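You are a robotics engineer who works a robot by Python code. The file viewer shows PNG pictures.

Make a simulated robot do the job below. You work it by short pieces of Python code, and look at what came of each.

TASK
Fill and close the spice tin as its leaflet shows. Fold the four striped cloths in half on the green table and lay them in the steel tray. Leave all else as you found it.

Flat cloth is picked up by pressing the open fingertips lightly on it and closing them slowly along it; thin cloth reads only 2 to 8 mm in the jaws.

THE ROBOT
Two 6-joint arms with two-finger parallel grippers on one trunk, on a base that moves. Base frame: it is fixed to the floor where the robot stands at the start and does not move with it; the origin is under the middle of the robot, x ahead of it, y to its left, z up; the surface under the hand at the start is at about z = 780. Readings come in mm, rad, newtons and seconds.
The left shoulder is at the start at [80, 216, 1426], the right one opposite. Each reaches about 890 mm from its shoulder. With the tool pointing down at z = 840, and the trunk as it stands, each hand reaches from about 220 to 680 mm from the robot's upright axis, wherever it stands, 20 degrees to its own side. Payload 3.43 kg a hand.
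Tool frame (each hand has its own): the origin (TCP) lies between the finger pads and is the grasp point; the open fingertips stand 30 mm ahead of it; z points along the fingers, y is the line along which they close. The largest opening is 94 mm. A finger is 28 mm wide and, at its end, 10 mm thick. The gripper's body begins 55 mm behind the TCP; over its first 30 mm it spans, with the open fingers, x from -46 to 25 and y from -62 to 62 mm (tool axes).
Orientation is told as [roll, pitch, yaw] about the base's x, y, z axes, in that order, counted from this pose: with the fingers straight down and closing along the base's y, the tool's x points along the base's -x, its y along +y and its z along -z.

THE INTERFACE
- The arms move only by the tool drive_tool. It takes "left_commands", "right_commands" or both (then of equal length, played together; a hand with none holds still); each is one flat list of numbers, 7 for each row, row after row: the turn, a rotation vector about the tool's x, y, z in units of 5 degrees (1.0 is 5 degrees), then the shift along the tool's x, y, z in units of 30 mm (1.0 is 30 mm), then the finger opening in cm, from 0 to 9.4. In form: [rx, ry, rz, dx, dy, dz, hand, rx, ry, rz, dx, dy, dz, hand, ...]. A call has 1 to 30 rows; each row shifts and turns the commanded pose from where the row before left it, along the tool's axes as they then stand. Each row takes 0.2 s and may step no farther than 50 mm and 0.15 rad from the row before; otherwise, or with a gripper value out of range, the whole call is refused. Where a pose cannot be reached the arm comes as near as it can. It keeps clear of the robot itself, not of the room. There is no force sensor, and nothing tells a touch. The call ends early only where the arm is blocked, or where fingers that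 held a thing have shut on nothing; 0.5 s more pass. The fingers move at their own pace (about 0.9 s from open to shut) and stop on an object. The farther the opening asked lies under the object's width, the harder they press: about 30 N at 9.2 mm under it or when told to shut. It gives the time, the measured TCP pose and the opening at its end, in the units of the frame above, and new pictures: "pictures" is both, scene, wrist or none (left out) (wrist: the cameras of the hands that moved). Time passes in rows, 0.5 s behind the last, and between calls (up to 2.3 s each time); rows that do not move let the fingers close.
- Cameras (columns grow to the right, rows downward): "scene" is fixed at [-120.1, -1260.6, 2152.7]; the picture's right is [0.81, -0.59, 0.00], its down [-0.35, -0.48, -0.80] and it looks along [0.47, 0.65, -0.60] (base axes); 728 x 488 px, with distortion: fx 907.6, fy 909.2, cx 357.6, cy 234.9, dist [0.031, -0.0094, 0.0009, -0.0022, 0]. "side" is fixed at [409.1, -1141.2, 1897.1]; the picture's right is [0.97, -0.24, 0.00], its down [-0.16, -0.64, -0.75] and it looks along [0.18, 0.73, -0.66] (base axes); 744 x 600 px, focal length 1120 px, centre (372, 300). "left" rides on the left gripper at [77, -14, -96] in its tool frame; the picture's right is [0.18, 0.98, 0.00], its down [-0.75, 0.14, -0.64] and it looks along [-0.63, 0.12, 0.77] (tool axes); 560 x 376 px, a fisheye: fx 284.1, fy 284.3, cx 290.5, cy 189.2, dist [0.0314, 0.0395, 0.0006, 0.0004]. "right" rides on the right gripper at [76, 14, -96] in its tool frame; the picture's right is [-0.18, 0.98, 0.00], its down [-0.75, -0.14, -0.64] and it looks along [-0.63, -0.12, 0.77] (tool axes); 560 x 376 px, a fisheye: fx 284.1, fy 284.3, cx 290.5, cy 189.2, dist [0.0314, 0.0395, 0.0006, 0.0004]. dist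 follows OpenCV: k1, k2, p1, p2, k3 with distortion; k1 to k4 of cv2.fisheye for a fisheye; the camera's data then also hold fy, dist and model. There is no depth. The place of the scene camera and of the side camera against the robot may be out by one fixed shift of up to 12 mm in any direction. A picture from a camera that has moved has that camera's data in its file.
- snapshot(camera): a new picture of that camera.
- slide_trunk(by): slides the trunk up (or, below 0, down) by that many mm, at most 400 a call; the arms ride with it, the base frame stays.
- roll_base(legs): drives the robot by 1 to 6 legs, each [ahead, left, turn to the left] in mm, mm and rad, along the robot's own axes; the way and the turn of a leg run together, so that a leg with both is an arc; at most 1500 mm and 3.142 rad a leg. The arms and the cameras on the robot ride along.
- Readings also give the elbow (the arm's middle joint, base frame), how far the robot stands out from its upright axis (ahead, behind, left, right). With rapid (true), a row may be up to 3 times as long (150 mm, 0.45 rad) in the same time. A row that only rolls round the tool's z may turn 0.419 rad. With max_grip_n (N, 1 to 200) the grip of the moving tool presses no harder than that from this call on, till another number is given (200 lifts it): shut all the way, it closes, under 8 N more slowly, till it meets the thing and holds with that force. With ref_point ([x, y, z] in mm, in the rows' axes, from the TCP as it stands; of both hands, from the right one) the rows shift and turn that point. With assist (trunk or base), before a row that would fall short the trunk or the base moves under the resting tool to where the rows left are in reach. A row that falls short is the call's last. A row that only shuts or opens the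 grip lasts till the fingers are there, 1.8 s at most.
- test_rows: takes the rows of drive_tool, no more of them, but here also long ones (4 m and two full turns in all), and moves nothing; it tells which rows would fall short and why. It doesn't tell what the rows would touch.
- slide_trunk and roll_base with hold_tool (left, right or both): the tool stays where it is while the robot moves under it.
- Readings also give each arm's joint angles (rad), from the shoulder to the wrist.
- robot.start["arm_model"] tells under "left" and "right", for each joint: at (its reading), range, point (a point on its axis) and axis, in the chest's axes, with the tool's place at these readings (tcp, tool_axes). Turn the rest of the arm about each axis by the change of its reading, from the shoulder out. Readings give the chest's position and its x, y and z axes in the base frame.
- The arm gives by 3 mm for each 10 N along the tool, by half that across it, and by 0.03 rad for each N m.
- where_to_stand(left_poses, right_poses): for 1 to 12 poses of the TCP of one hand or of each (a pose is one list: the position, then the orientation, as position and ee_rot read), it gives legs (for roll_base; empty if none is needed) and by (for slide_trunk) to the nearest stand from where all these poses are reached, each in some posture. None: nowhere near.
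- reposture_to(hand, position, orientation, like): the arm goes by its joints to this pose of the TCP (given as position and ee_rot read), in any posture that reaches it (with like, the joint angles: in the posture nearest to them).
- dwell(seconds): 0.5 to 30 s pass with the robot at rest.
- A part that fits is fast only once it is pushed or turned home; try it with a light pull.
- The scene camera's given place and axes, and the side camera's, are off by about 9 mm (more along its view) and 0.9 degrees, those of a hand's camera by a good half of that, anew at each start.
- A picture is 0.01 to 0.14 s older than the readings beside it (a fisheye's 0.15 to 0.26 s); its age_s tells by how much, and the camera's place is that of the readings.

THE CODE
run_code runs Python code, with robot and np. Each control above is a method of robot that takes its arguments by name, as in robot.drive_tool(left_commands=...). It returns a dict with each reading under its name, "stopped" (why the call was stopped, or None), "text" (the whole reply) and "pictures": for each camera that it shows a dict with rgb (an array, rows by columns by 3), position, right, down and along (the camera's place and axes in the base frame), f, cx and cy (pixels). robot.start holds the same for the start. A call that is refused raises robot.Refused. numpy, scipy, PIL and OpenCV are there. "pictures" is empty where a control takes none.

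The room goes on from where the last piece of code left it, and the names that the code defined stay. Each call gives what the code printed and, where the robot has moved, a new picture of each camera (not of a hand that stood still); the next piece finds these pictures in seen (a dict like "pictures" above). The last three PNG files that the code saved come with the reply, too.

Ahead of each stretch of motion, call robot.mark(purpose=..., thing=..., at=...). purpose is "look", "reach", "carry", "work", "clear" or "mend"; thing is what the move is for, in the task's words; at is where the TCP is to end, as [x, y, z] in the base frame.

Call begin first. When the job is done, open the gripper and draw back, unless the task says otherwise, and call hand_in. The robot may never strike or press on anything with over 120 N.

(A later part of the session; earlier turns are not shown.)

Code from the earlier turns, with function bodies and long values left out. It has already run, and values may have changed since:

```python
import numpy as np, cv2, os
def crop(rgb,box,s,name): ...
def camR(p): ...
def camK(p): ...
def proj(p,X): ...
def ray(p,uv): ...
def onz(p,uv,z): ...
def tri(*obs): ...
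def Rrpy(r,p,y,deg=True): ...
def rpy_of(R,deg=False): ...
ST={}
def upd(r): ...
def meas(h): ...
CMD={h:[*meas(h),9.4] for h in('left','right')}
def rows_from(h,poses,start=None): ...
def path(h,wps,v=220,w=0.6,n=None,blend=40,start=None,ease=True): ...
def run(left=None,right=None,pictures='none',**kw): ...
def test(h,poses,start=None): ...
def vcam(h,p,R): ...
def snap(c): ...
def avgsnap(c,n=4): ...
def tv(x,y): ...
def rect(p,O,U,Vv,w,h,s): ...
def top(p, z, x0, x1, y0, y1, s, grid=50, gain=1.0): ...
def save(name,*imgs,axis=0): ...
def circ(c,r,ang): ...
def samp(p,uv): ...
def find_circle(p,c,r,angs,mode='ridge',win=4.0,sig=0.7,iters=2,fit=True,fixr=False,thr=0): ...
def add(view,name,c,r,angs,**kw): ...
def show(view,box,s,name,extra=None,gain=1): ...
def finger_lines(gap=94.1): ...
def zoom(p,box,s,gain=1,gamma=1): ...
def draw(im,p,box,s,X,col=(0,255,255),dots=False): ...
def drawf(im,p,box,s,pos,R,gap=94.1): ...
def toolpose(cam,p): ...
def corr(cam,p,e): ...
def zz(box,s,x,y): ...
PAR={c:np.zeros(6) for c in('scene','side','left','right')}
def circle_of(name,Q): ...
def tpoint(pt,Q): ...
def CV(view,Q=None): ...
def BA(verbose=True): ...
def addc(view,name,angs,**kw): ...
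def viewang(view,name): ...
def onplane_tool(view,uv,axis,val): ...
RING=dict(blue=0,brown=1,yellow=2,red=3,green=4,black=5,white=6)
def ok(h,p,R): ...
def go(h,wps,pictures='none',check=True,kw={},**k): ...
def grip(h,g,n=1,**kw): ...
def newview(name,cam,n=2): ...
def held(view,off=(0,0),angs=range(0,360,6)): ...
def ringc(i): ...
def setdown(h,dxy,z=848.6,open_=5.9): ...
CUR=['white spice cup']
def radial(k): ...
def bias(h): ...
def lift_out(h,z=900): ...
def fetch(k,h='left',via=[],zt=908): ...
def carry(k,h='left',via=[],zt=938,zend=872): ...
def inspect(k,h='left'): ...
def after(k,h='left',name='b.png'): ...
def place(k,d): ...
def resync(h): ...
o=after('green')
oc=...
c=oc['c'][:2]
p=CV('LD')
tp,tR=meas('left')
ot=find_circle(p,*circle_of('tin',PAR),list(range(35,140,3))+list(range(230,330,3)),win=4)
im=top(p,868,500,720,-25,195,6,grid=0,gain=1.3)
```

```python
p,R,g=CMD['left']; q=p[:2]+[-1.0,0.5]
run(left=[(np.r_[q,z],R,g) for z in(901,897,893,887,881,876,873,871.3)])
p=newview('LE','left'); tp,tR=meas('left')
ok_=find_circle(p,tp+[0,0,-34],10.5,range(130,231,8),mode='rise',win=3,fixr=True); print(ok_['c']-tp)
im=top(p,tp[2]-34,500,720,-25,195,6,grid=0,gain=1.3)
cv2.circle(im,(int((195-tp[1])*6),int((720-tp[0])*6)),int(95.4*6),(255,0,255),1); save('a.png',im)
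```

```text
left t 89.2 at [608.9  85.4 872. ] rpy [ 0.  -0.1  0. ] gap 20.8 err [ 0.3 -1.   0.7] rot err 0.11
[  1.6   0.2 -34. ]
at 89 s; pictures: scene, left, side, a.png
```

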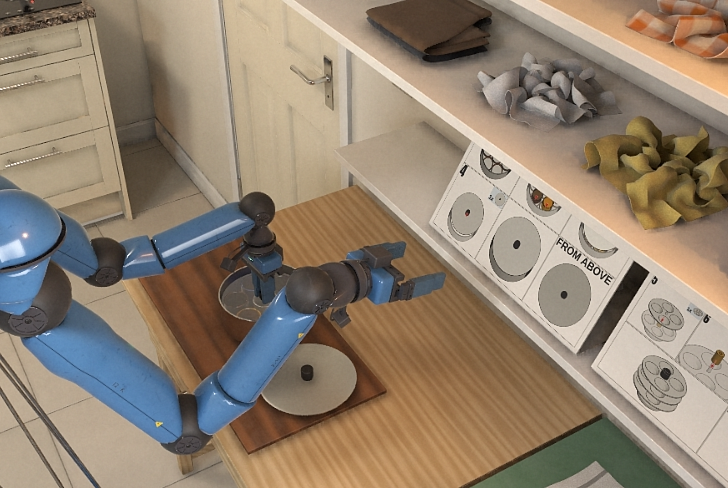

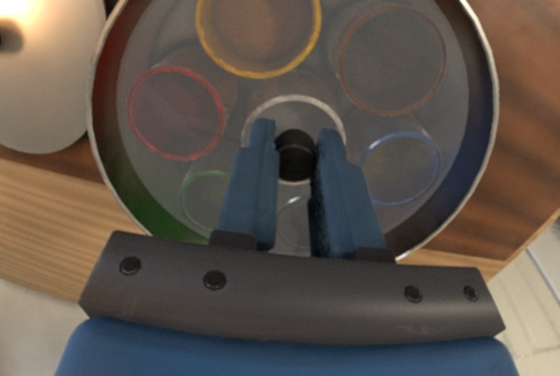

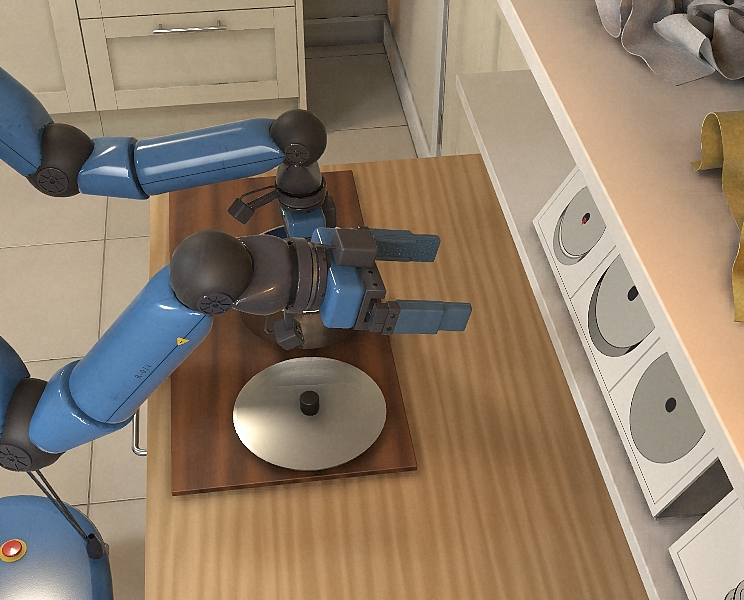

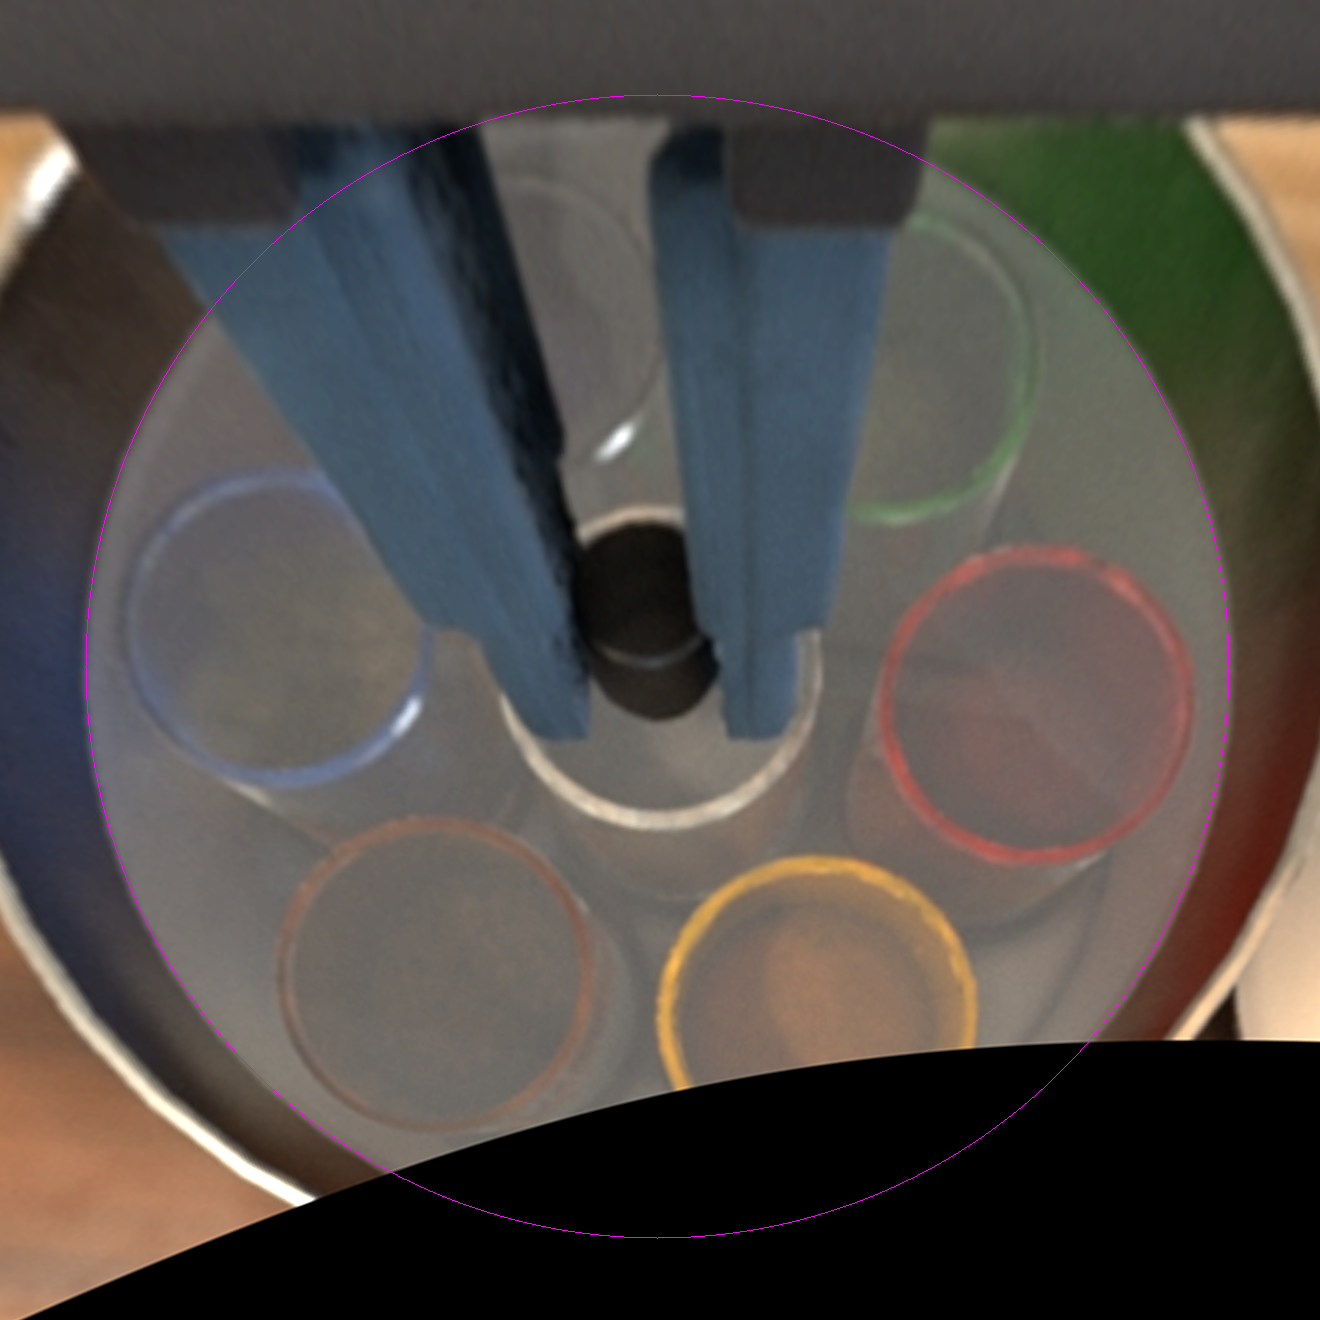

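```python
robot.mark(purpose='clear',thing='clear inner lid',at=[560.,300.,905.])
grip('left',3.6)
c=PAR['lid']; p=CMD['left'][0]
pl=path('left',[(np.r_[p[:2],912],None,None),([585,220,912],Rrpy(0,-4,0),6.5),([560,300,915],Rrpy(0,-10,0),7.0)],v=130,blend=14)
pr=path('right',[([610,-220,990],Rrpy(0,-28,0),7.5),([c[0],c[1],895],Rrpy(0,0,0),5.0),([c[0],c[1],876],None,None)],v=200,w=0.62,blend=30)
print(test('left',pl),test('right',pr),len(pl),len(pr))
robot.mark(purpose='reach',thing='steel lid of the spice tin',at=[float(c[0]),float(c[1]),834.])
run(left=pl,right=pr)
p=newview('RA','right'); ol=addc('RA','lid',list(range(50,140,4))+list(range(220,310,4))+list(range(-15,16,4)),mode='fall')
box=(0,0,560,280); im=zoom(p,box,3)
draw(im,p,box,3,circ(*circle_of('lid',PAR),range(0,360,4)),dots=True); draw(im,p,box,3,circ(*circle_of('tin',PAR),range(0,360,4)),dots=True)
for z in(800,822): draw(im,p,box,3,circ(np.r_[c[:2],z],12,range(0,360,20)),dots=True)
save('a.png',im)
```

```text
left t 89.9 at [609.1  85.3 871. ] rpy [0. 0. 0.] gap 35.6 err [ 0.5 -1.1 -0.3] rot err 0.00
every row is in reach every row is in reach 12 13
left t 93.2 at [559.6 298.4 913.9] rpy [  0.2 -10.1   0.2] gap 71.3 err [-0.4 -1.6 -1.1] rot err 0.28
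right t 93.2 at [ 568.6 -137.6  875.3] rpy [-0.2  0.1 -0.1] gap 50.2 err [-1.1 -0.3 -0.7] rot err 0.28
RA lid [0.7 0.3 0. ] r 101.0 rms 0.19 n 50
at 93 s; pictures: scene, right, left, side, a.png
```

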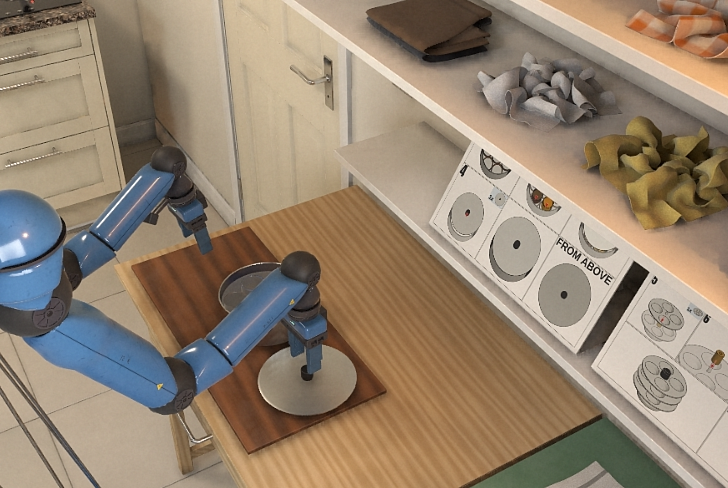

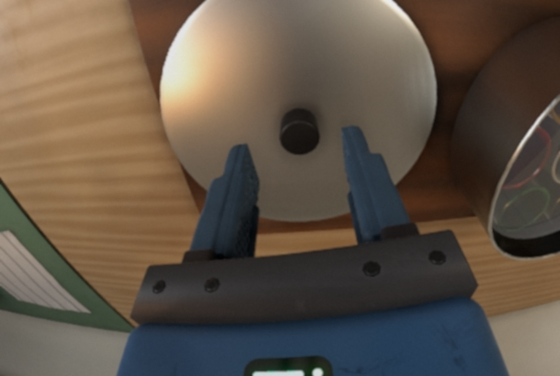

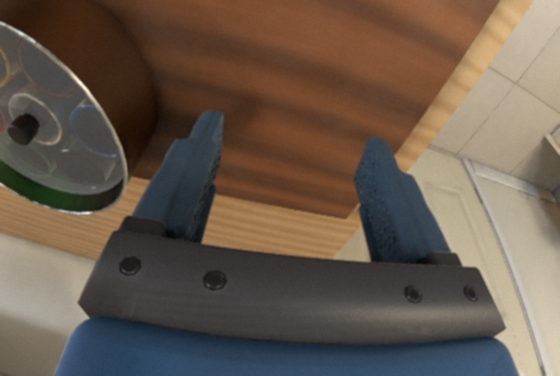

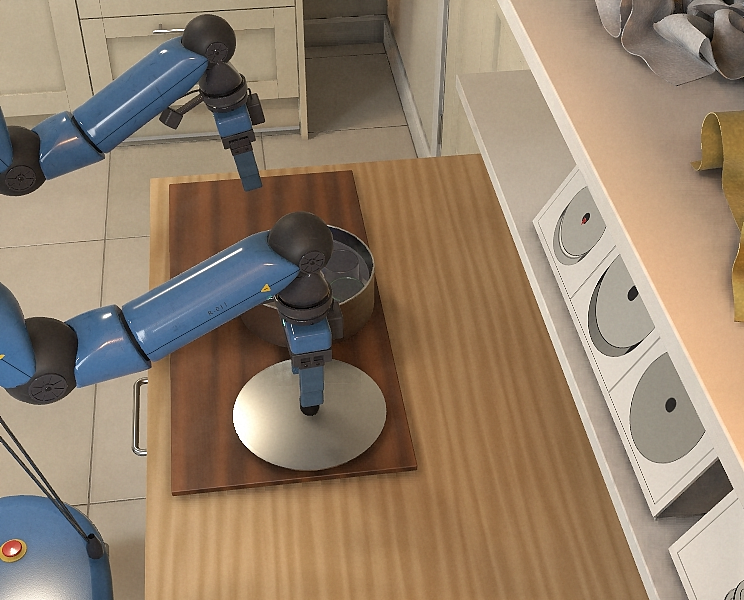

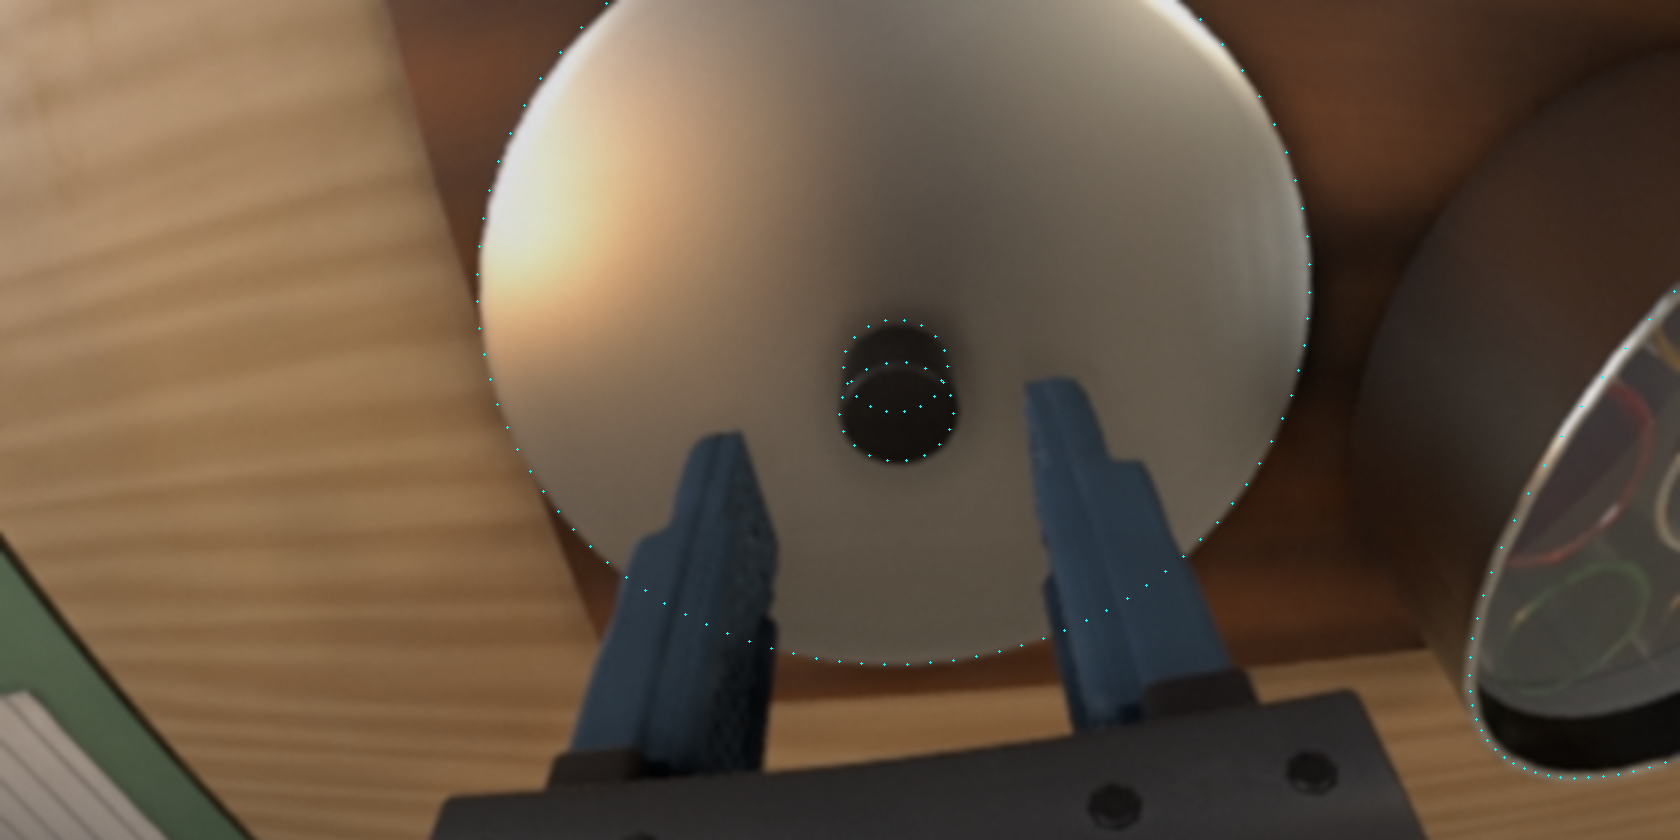

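```python
c=ol['c'][:2]
go('right',[([c[0]+0.9,c[1]+0.3,834.7],None,4.0)],v=110)
grip('right',1.2)
if 18<ST['right_finger_gap']<27:
    t=np.array([609.3,85.0]); p=CMD['right'][0]
    robot.mark(purpose='carry',thing='steel lid of the spice tin',at=[609.3,85.0,900.])
    r=go('right',[(np.r_[p[:2]+[8,0],917],None,None),(np.r_[t+[0.9,0.3],921],None,None),(np.r_[t+[0.9,0.3],912],None,None)],v=150,blend=14)
    p=newview('RB','right'); tp,tR=meas('right')
    ok_=find_circle(p,tp+[0,0,-37],101,list(range(50,140,4))+list(range(220,310,4))+list(range(-8,9,4)),mode='any',win=4); print(ok_['c'],ok_['c']-tp,ok_['r'],ok_['rms'])
    box=(0,0,560,280); im=zoom(p,box,3)
    draw(im,p,box,3,circ(*circle_of('tin',PAR),range(0,360,4)),dots=True)
    draw(im,p,box,3,circ(tp+[0,0,-37],101,range(0,360,4)),col=(255,0,255),dots=True)
    save('a.png',im)
    ims=[]
    for cam,box,s in(('side',(215,190,395,360),5),('scene',(200,220,335,347.5),6.667)):
        q=corr(cam,avgsnap(cam,2),PAR[cam]); box=tuple(int(b) for b in box); im=zoom(q,box,s)
        draw(im,q,box,s,circ(np.r_[t,tp[2]-37],101,range(0,360,4)),col=(255,0,255),dots=True); draw(im,q,box,s,circ(np.r_[t,788],100,range(160,380,4)),dots=True); ims.append(im[:845])
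    save('b.png',*ims,axis=1)
```

```text
right t 94.3 at [ 570.7 -137.   834.5] rpy [-0.2  0.2 -0.1] gap 41.2 err [-0.6 -0.3 -0.2] rot err 0.34
right t 95.1 at [ 571.  -136.9  834.1] rpy [-0.1  0.2 -0.2] gap 24.8 err [-0.3 -0.2 -0.6] rot err 0.31
right t 98.1 at [610.3  85.3 911.6] rpy [-0.2  0.2 -0.1] gap 24.8 err [ 0.1  0.  -0.4] rot err 0.34
[610.1  84.5 874.6] [ -0.2  -0.8 -37. ] 101.5574134650386 0.17427208159826857
at 98 s; pictures: scene, right, side, a.png, b.png
```

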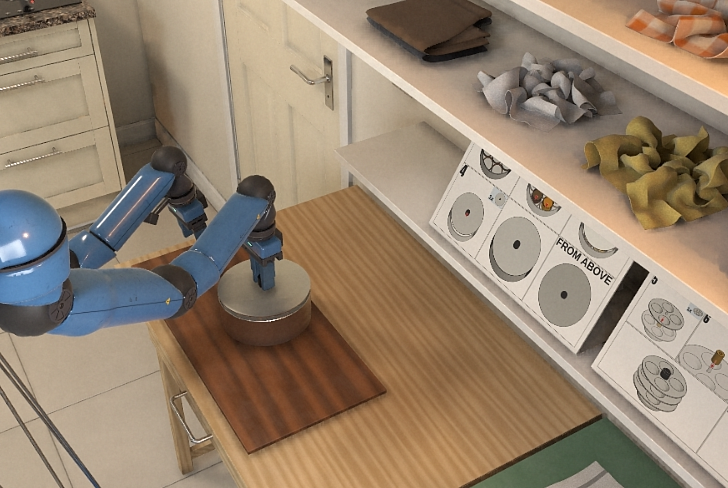

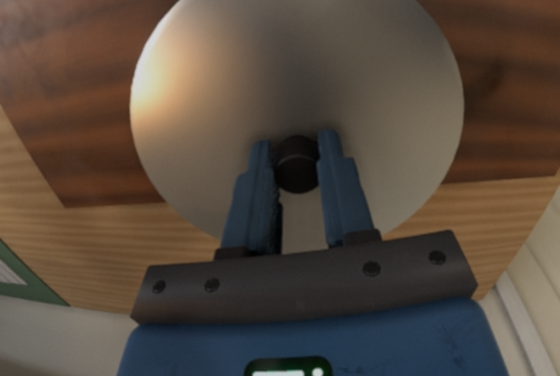

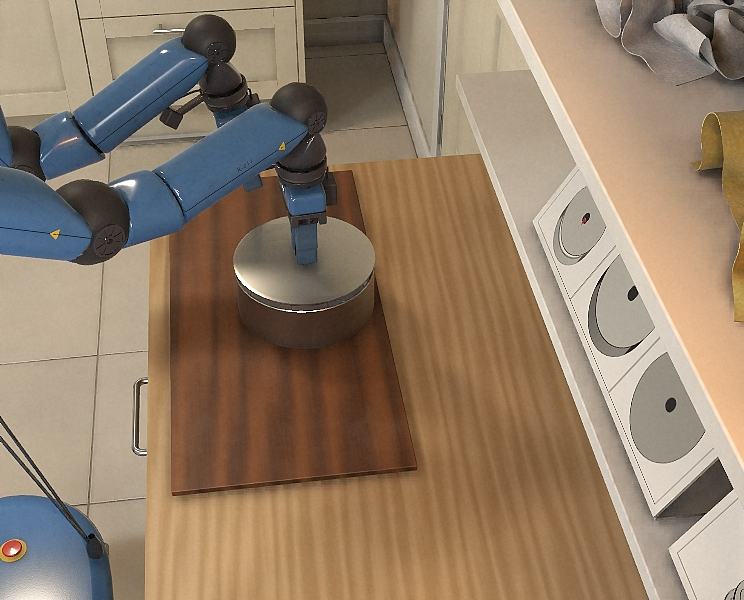

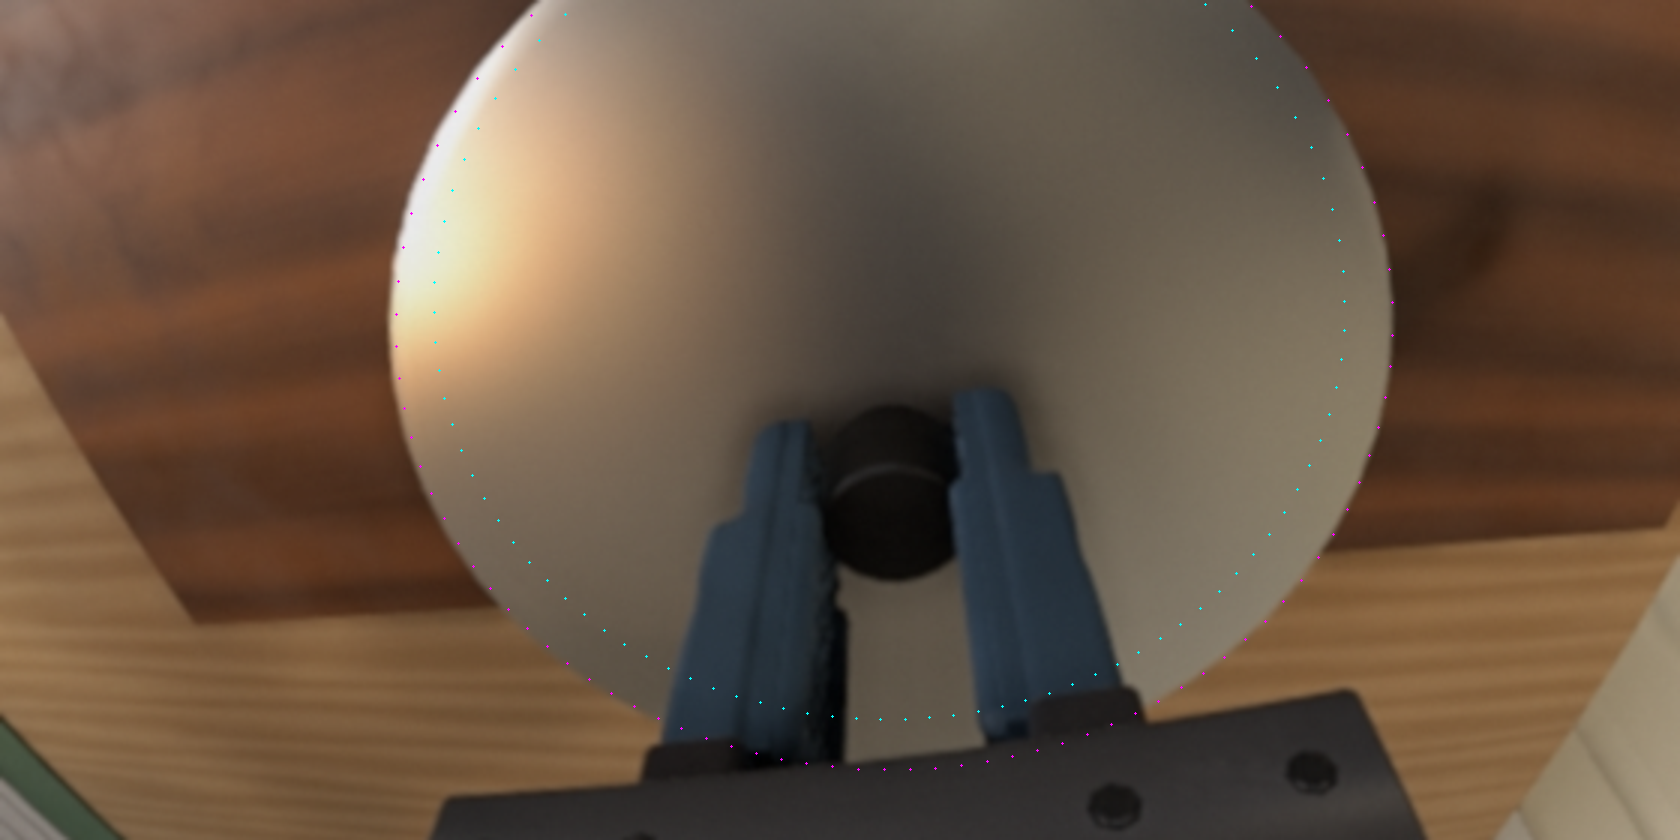

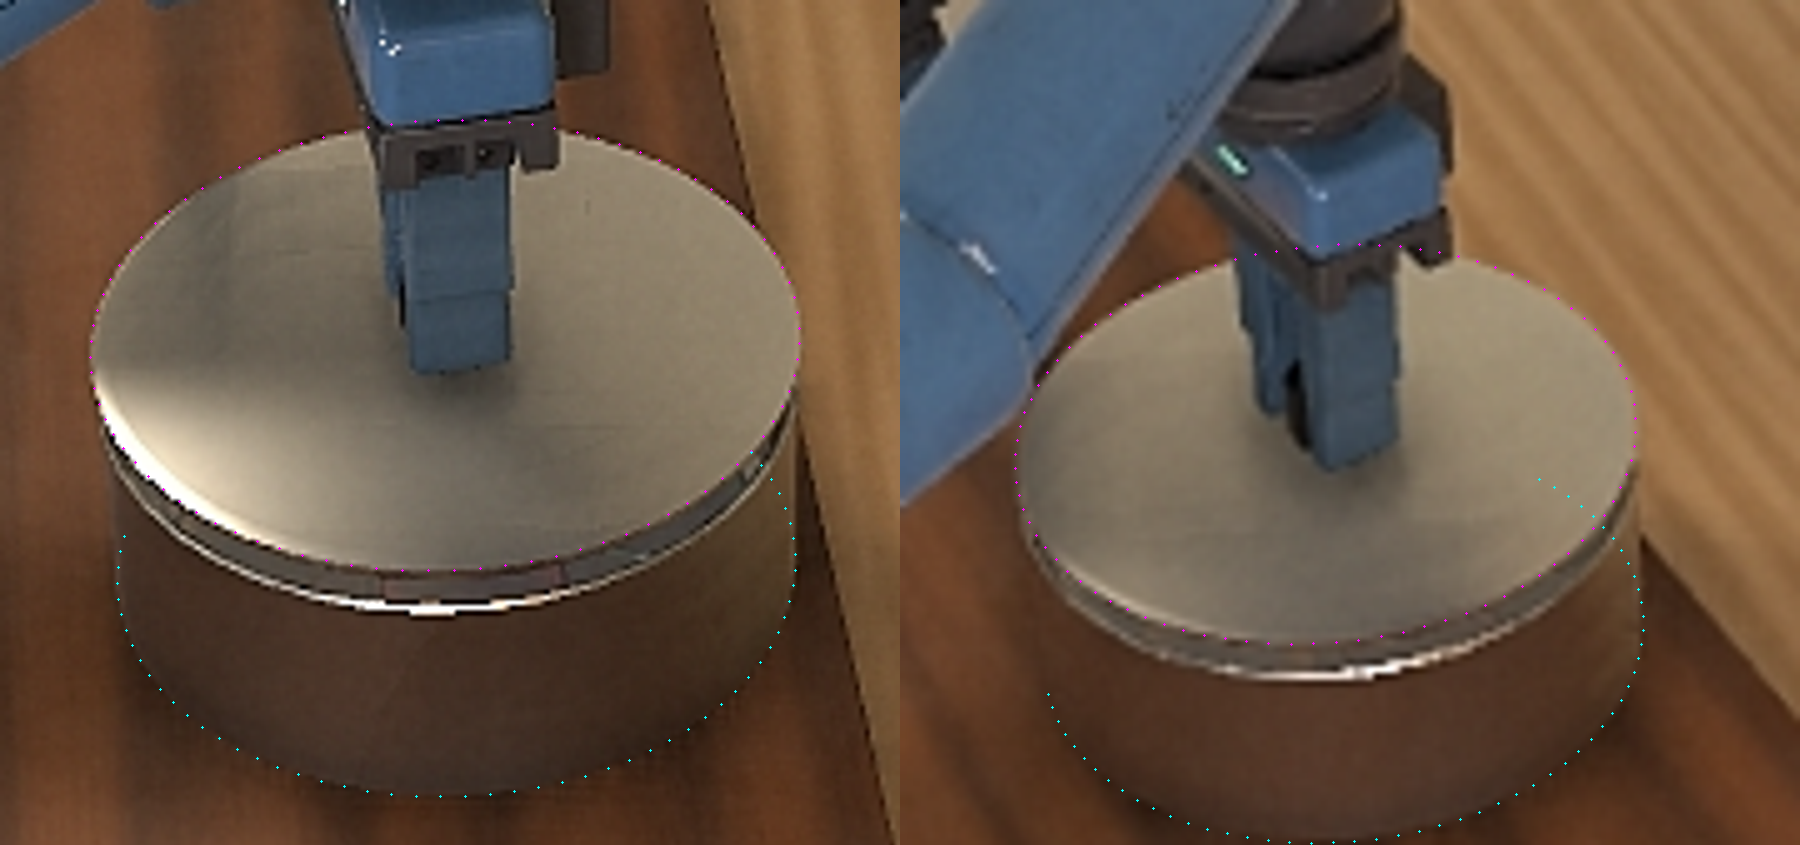

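```python
p,R,g=CMD['right']; q=p[:2]+[-0.6,0.2]
run(right=[(np.r_[q,z],R,g) for z in(910,907,904,901,898,896,895)])
ims=[];tp,tR=meas('right')
for cam,box,s in(('side',(215,190,395,360),5),('scene',(200,220,335,347.5),6.667)):
    q=corr(cam,avgsnap(cam,2),PAR[cam]); box=tuple(int(b) for b in box); im=zoom(q,box,s)
    draw(im,q,box,s,circ(np.r_[t,tp[2]-37],101,range(0,360,4)),col=(255,0,255),dots=True); draw(im,q,box,s,circ(np.r_[t,788],100,range(160,380,4)),dots=True); ims.append(im[:845])
save('b.png',*ims,axis=1)
p=newview('RC','right'); ok_=find_circle(p,tp+[0,0,-37],101,list(range(50,140,4))+list(range(220,310,4))+list(range(-8,9,4)),mode='any',win=4); print(ok_['c'],ok_['c']-tp,ok_['r'],ok_['rms'])
```

```text
right t 99.7 at [609.4  85.5 899.1] rpy [-0.1  0.1 -0.2] gap 24.8 err [-0.2  0.   4.1] rot err 0.24
[609.1  84.8 862.1] [ -0.3  -0.7 -37. ] 101.44006669730206 0.16579444992917486
at 100 s; pictures: scene, right, side, b.png
```

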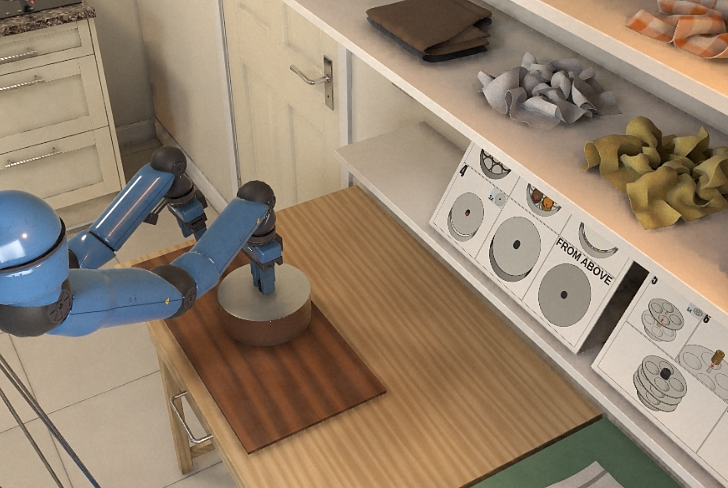

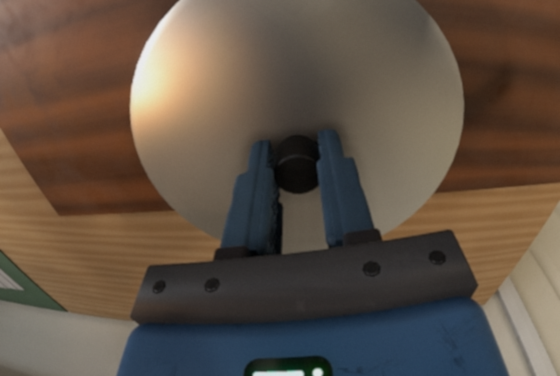

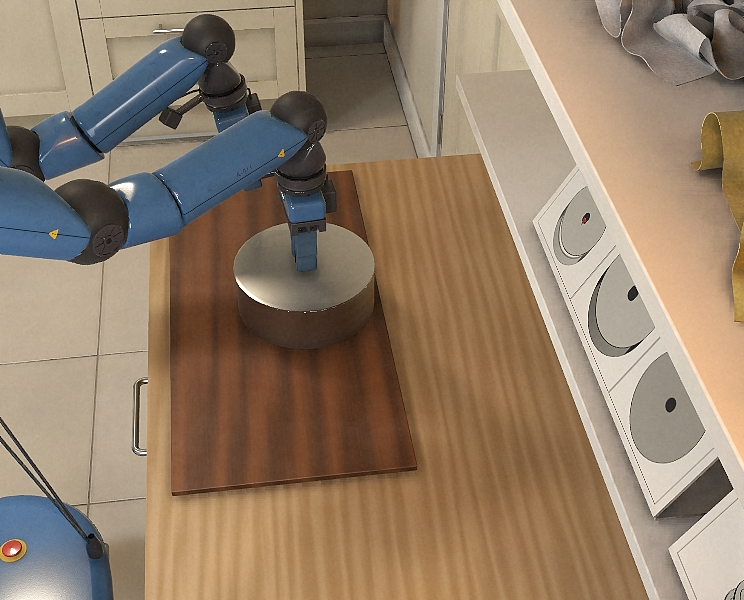

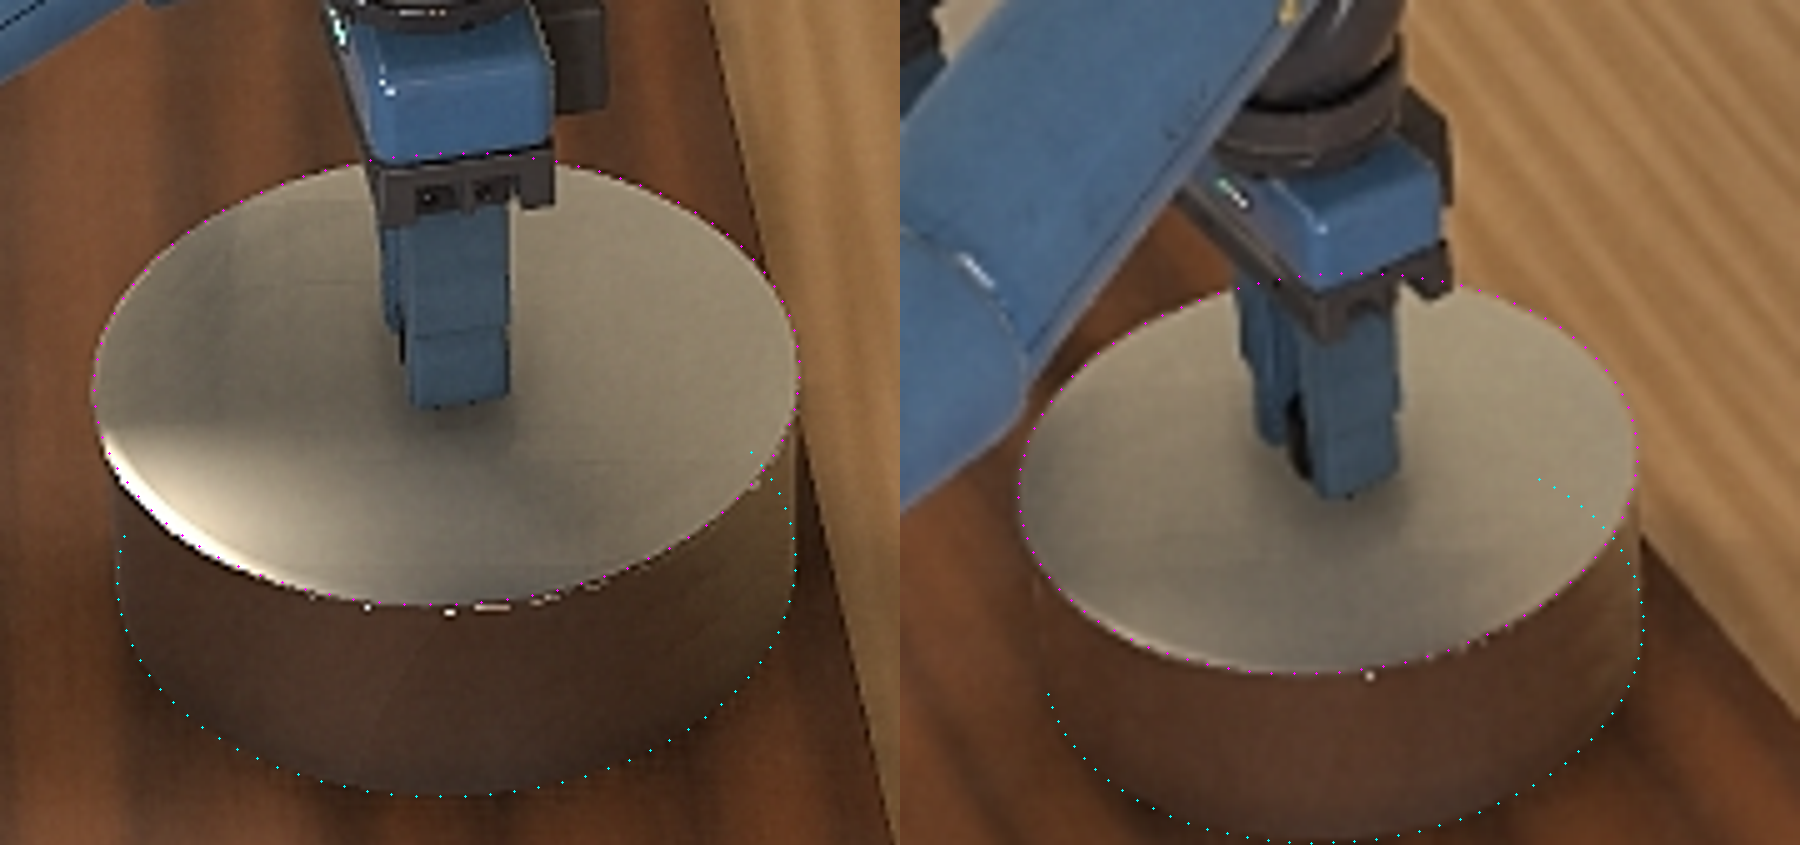

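```python
robot.mark(purpose='work',thing='steel lid of the spice tin',at=[609.3,85.0,897.])
p,R,g=CMD['right']
run(right=[(np.r_[p[:2],z],R,g) for z in(892.5,890,888.5)])
pp_=newview('RD','right'); tp,tR=meas('right'); ok_=find_circle(pp_,tp+[0,0,-37],101,list(range(50,140,4))+list(range(220,310,4))+list(range(-8,9,4)),mode='any',win=4); print(ok_['c'],ok_['c']-tp,ok_['r'],ok_['rms'])
q=corr('side',avgsnap('side',3),PAR['side']); box=(225,255,385,355); im=zoom(q,box,10,gamma=0.8); save('a.png',im)
```

```text
right t 100.5 at [609.4  85.5 899.1] rpy [-0.1  0.  -0.1] gap 24.8 err [-0.2  0.  10.6] rot err 0.16
[609.2  84.8 862.1] [ -0.2  -0.7 -37. ] 101.49252896922722 0.1363874907183017
at 101 s; pictures: scene, side, a.png
```

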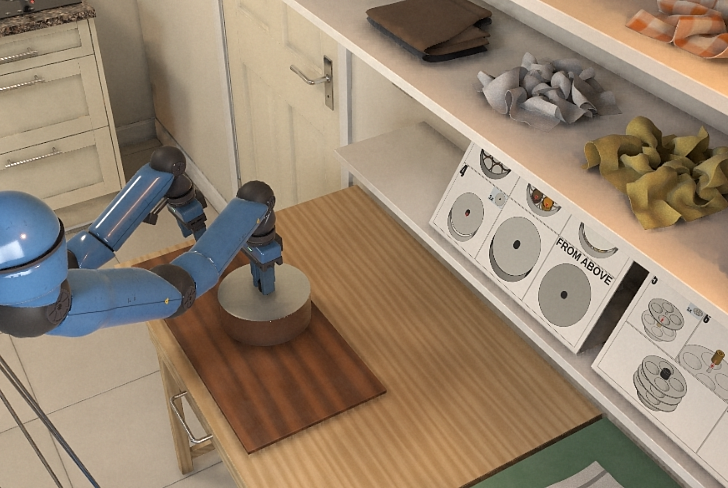

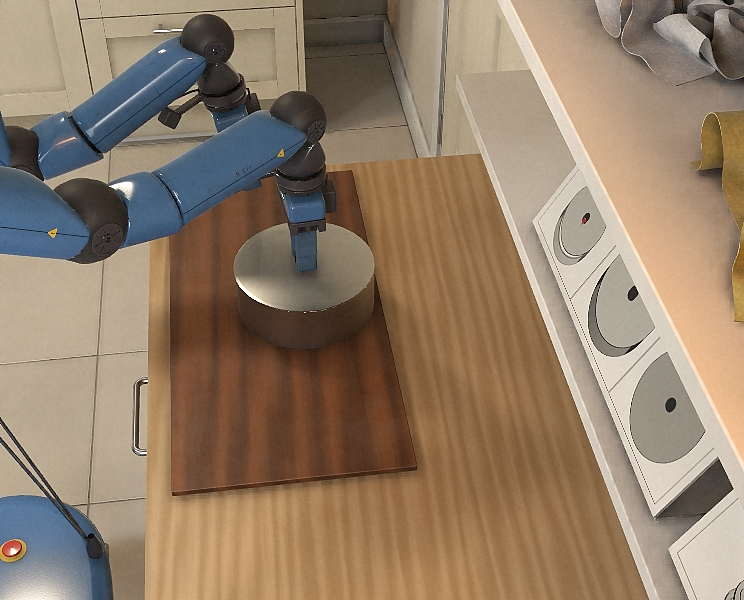

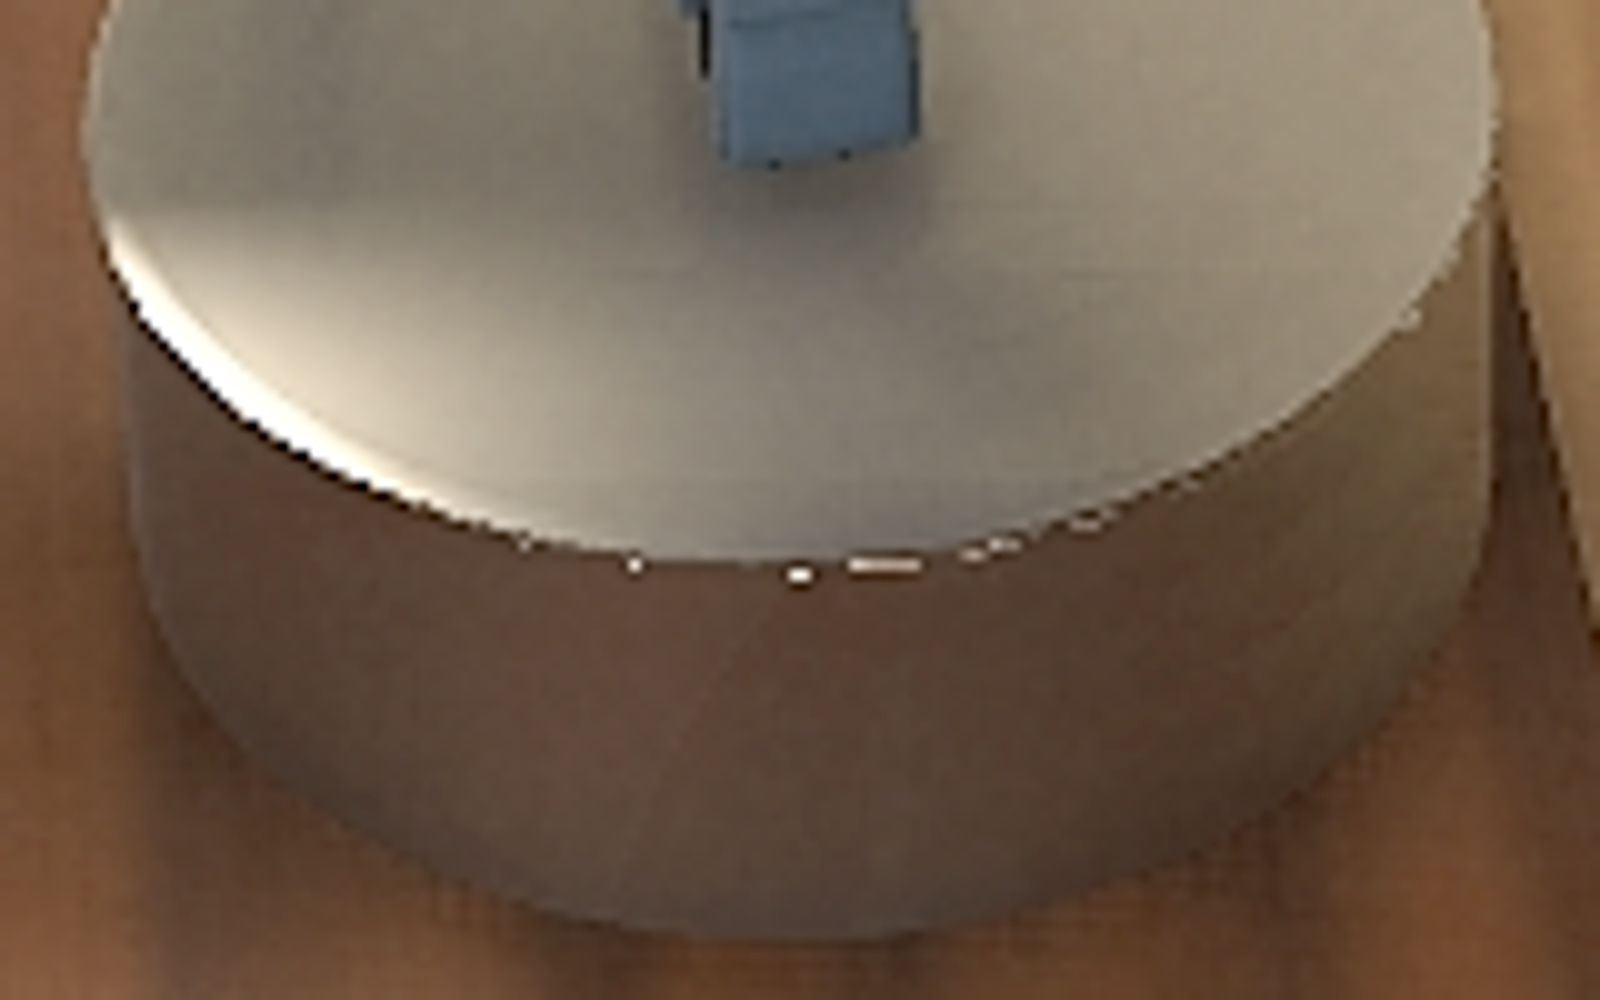

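```python
p,R,g=CMD['right']
run(right=[(np.r_[p[:2],z],R,g) for z in(894,899,901.5,902.5)])
q=corr('side',avgsnap('side',3),PAR['side']); box=(225,255,385,355); im=zoom(q,box,10,gamma=0.8); save('a.png',im)
```

```text
right t 101.7 at [609.4  85.  902.4] rpy [-0.2  0.2 -0.1] gap 24.8 err [-0.2 -0.5 -0.1] rot err 0.34
at 102 s; pictures: scene, right, side, a.png
```

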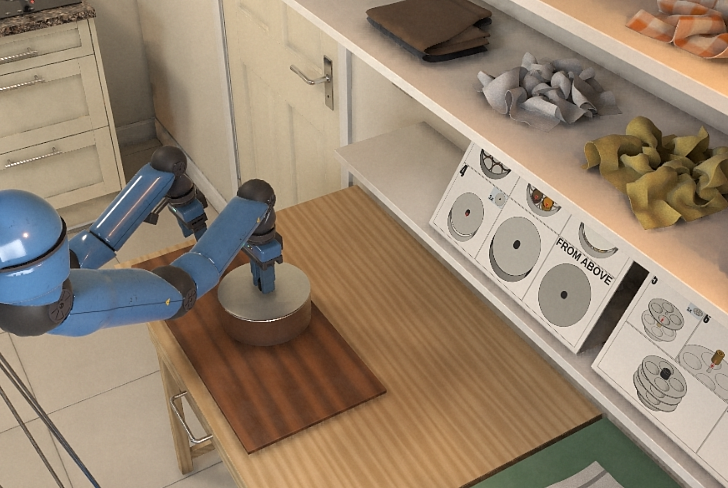

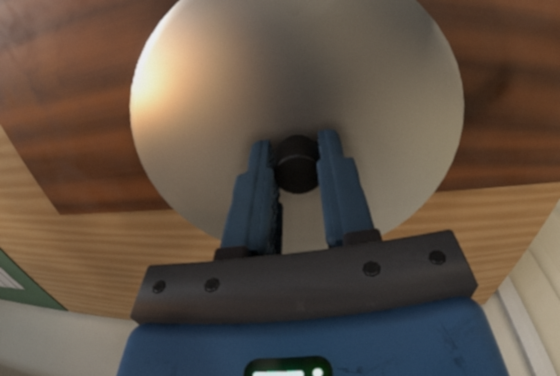

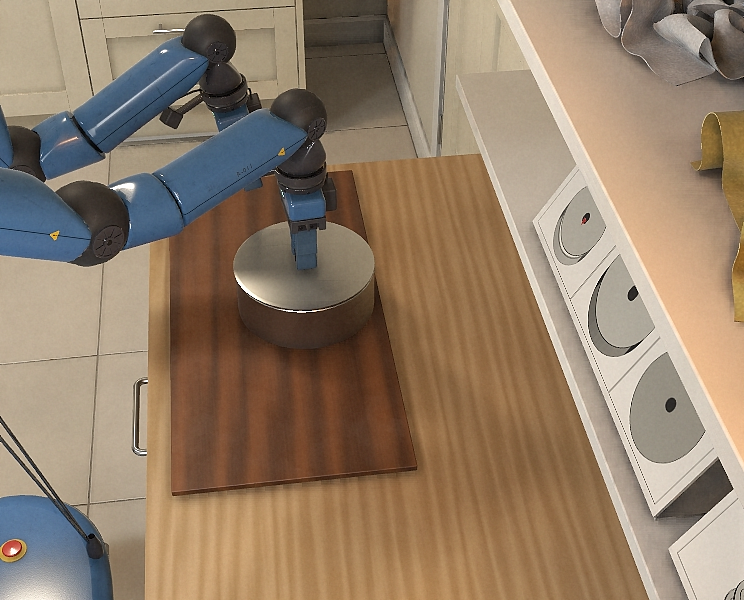

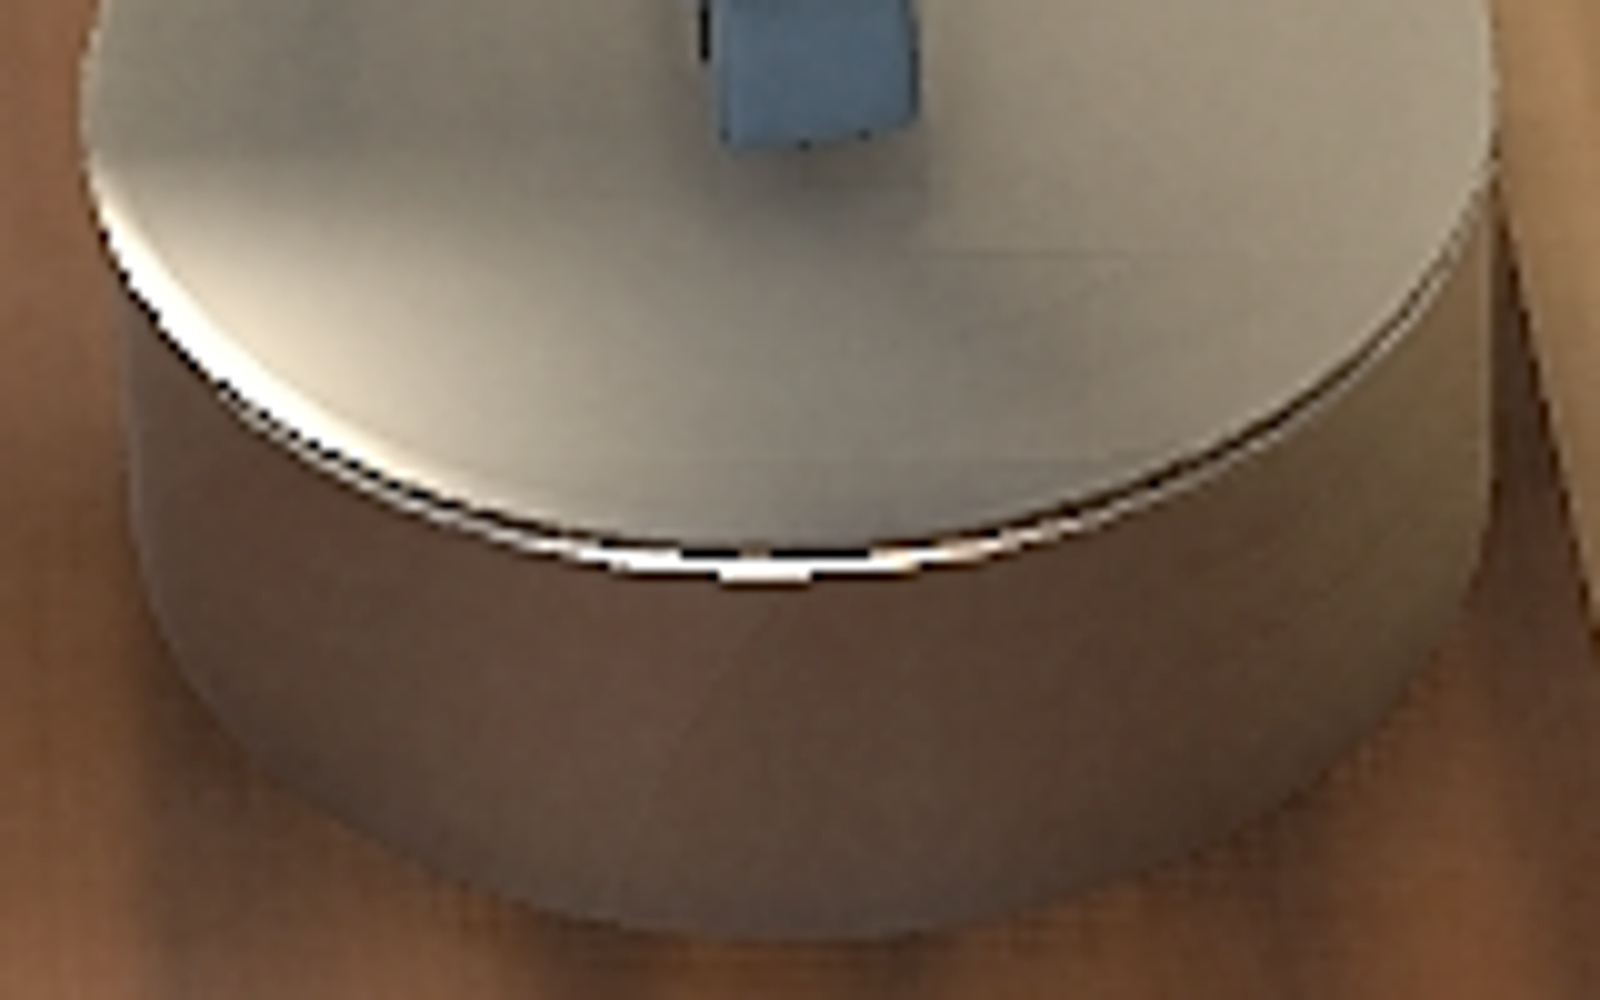

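```python
p,R,g=CMD['right']
run(right=[(np.r_[p[:2],z],R,g) for z in(908,915,917,914,908,903,899,894,889,885.5,884.5)])
pp_=newview('RE','right'); tp,tR=meas('right'); ok_=find_circle(pp_,tp+[0,0,-37],101,list(range(50,140,4))+list(range(220,310,4))+list(range(-8,9,4)),mode='any',win=4); print(ok_['c'],ok_['c']-tp,ok_['r'],ok_['rms'])
q=corr('side',avgsnap('side',3),PAR['side']); box=(225,255,385,355); im=zoom(q,box,10,gamma=0.8); save('a.png',im)
save('b.png',top(CV('R0'),770,350,1150,-1300,-300,1.5,grid=100,gain=1.4))
```

```text
right t 104.0 at [609.6  85.8 899. ] rpy [-0.1 -0.3 -0.1] gap 24.8 err [ 0.   0.3 14.5] rot err 0.33
[609.8  85.3 862. ] [  0.2  -0.5 -37. ] 101.57436642870061 0.11199802750610777
at 104 s; pictures: scene, right, left, side, a.png, b.png
```

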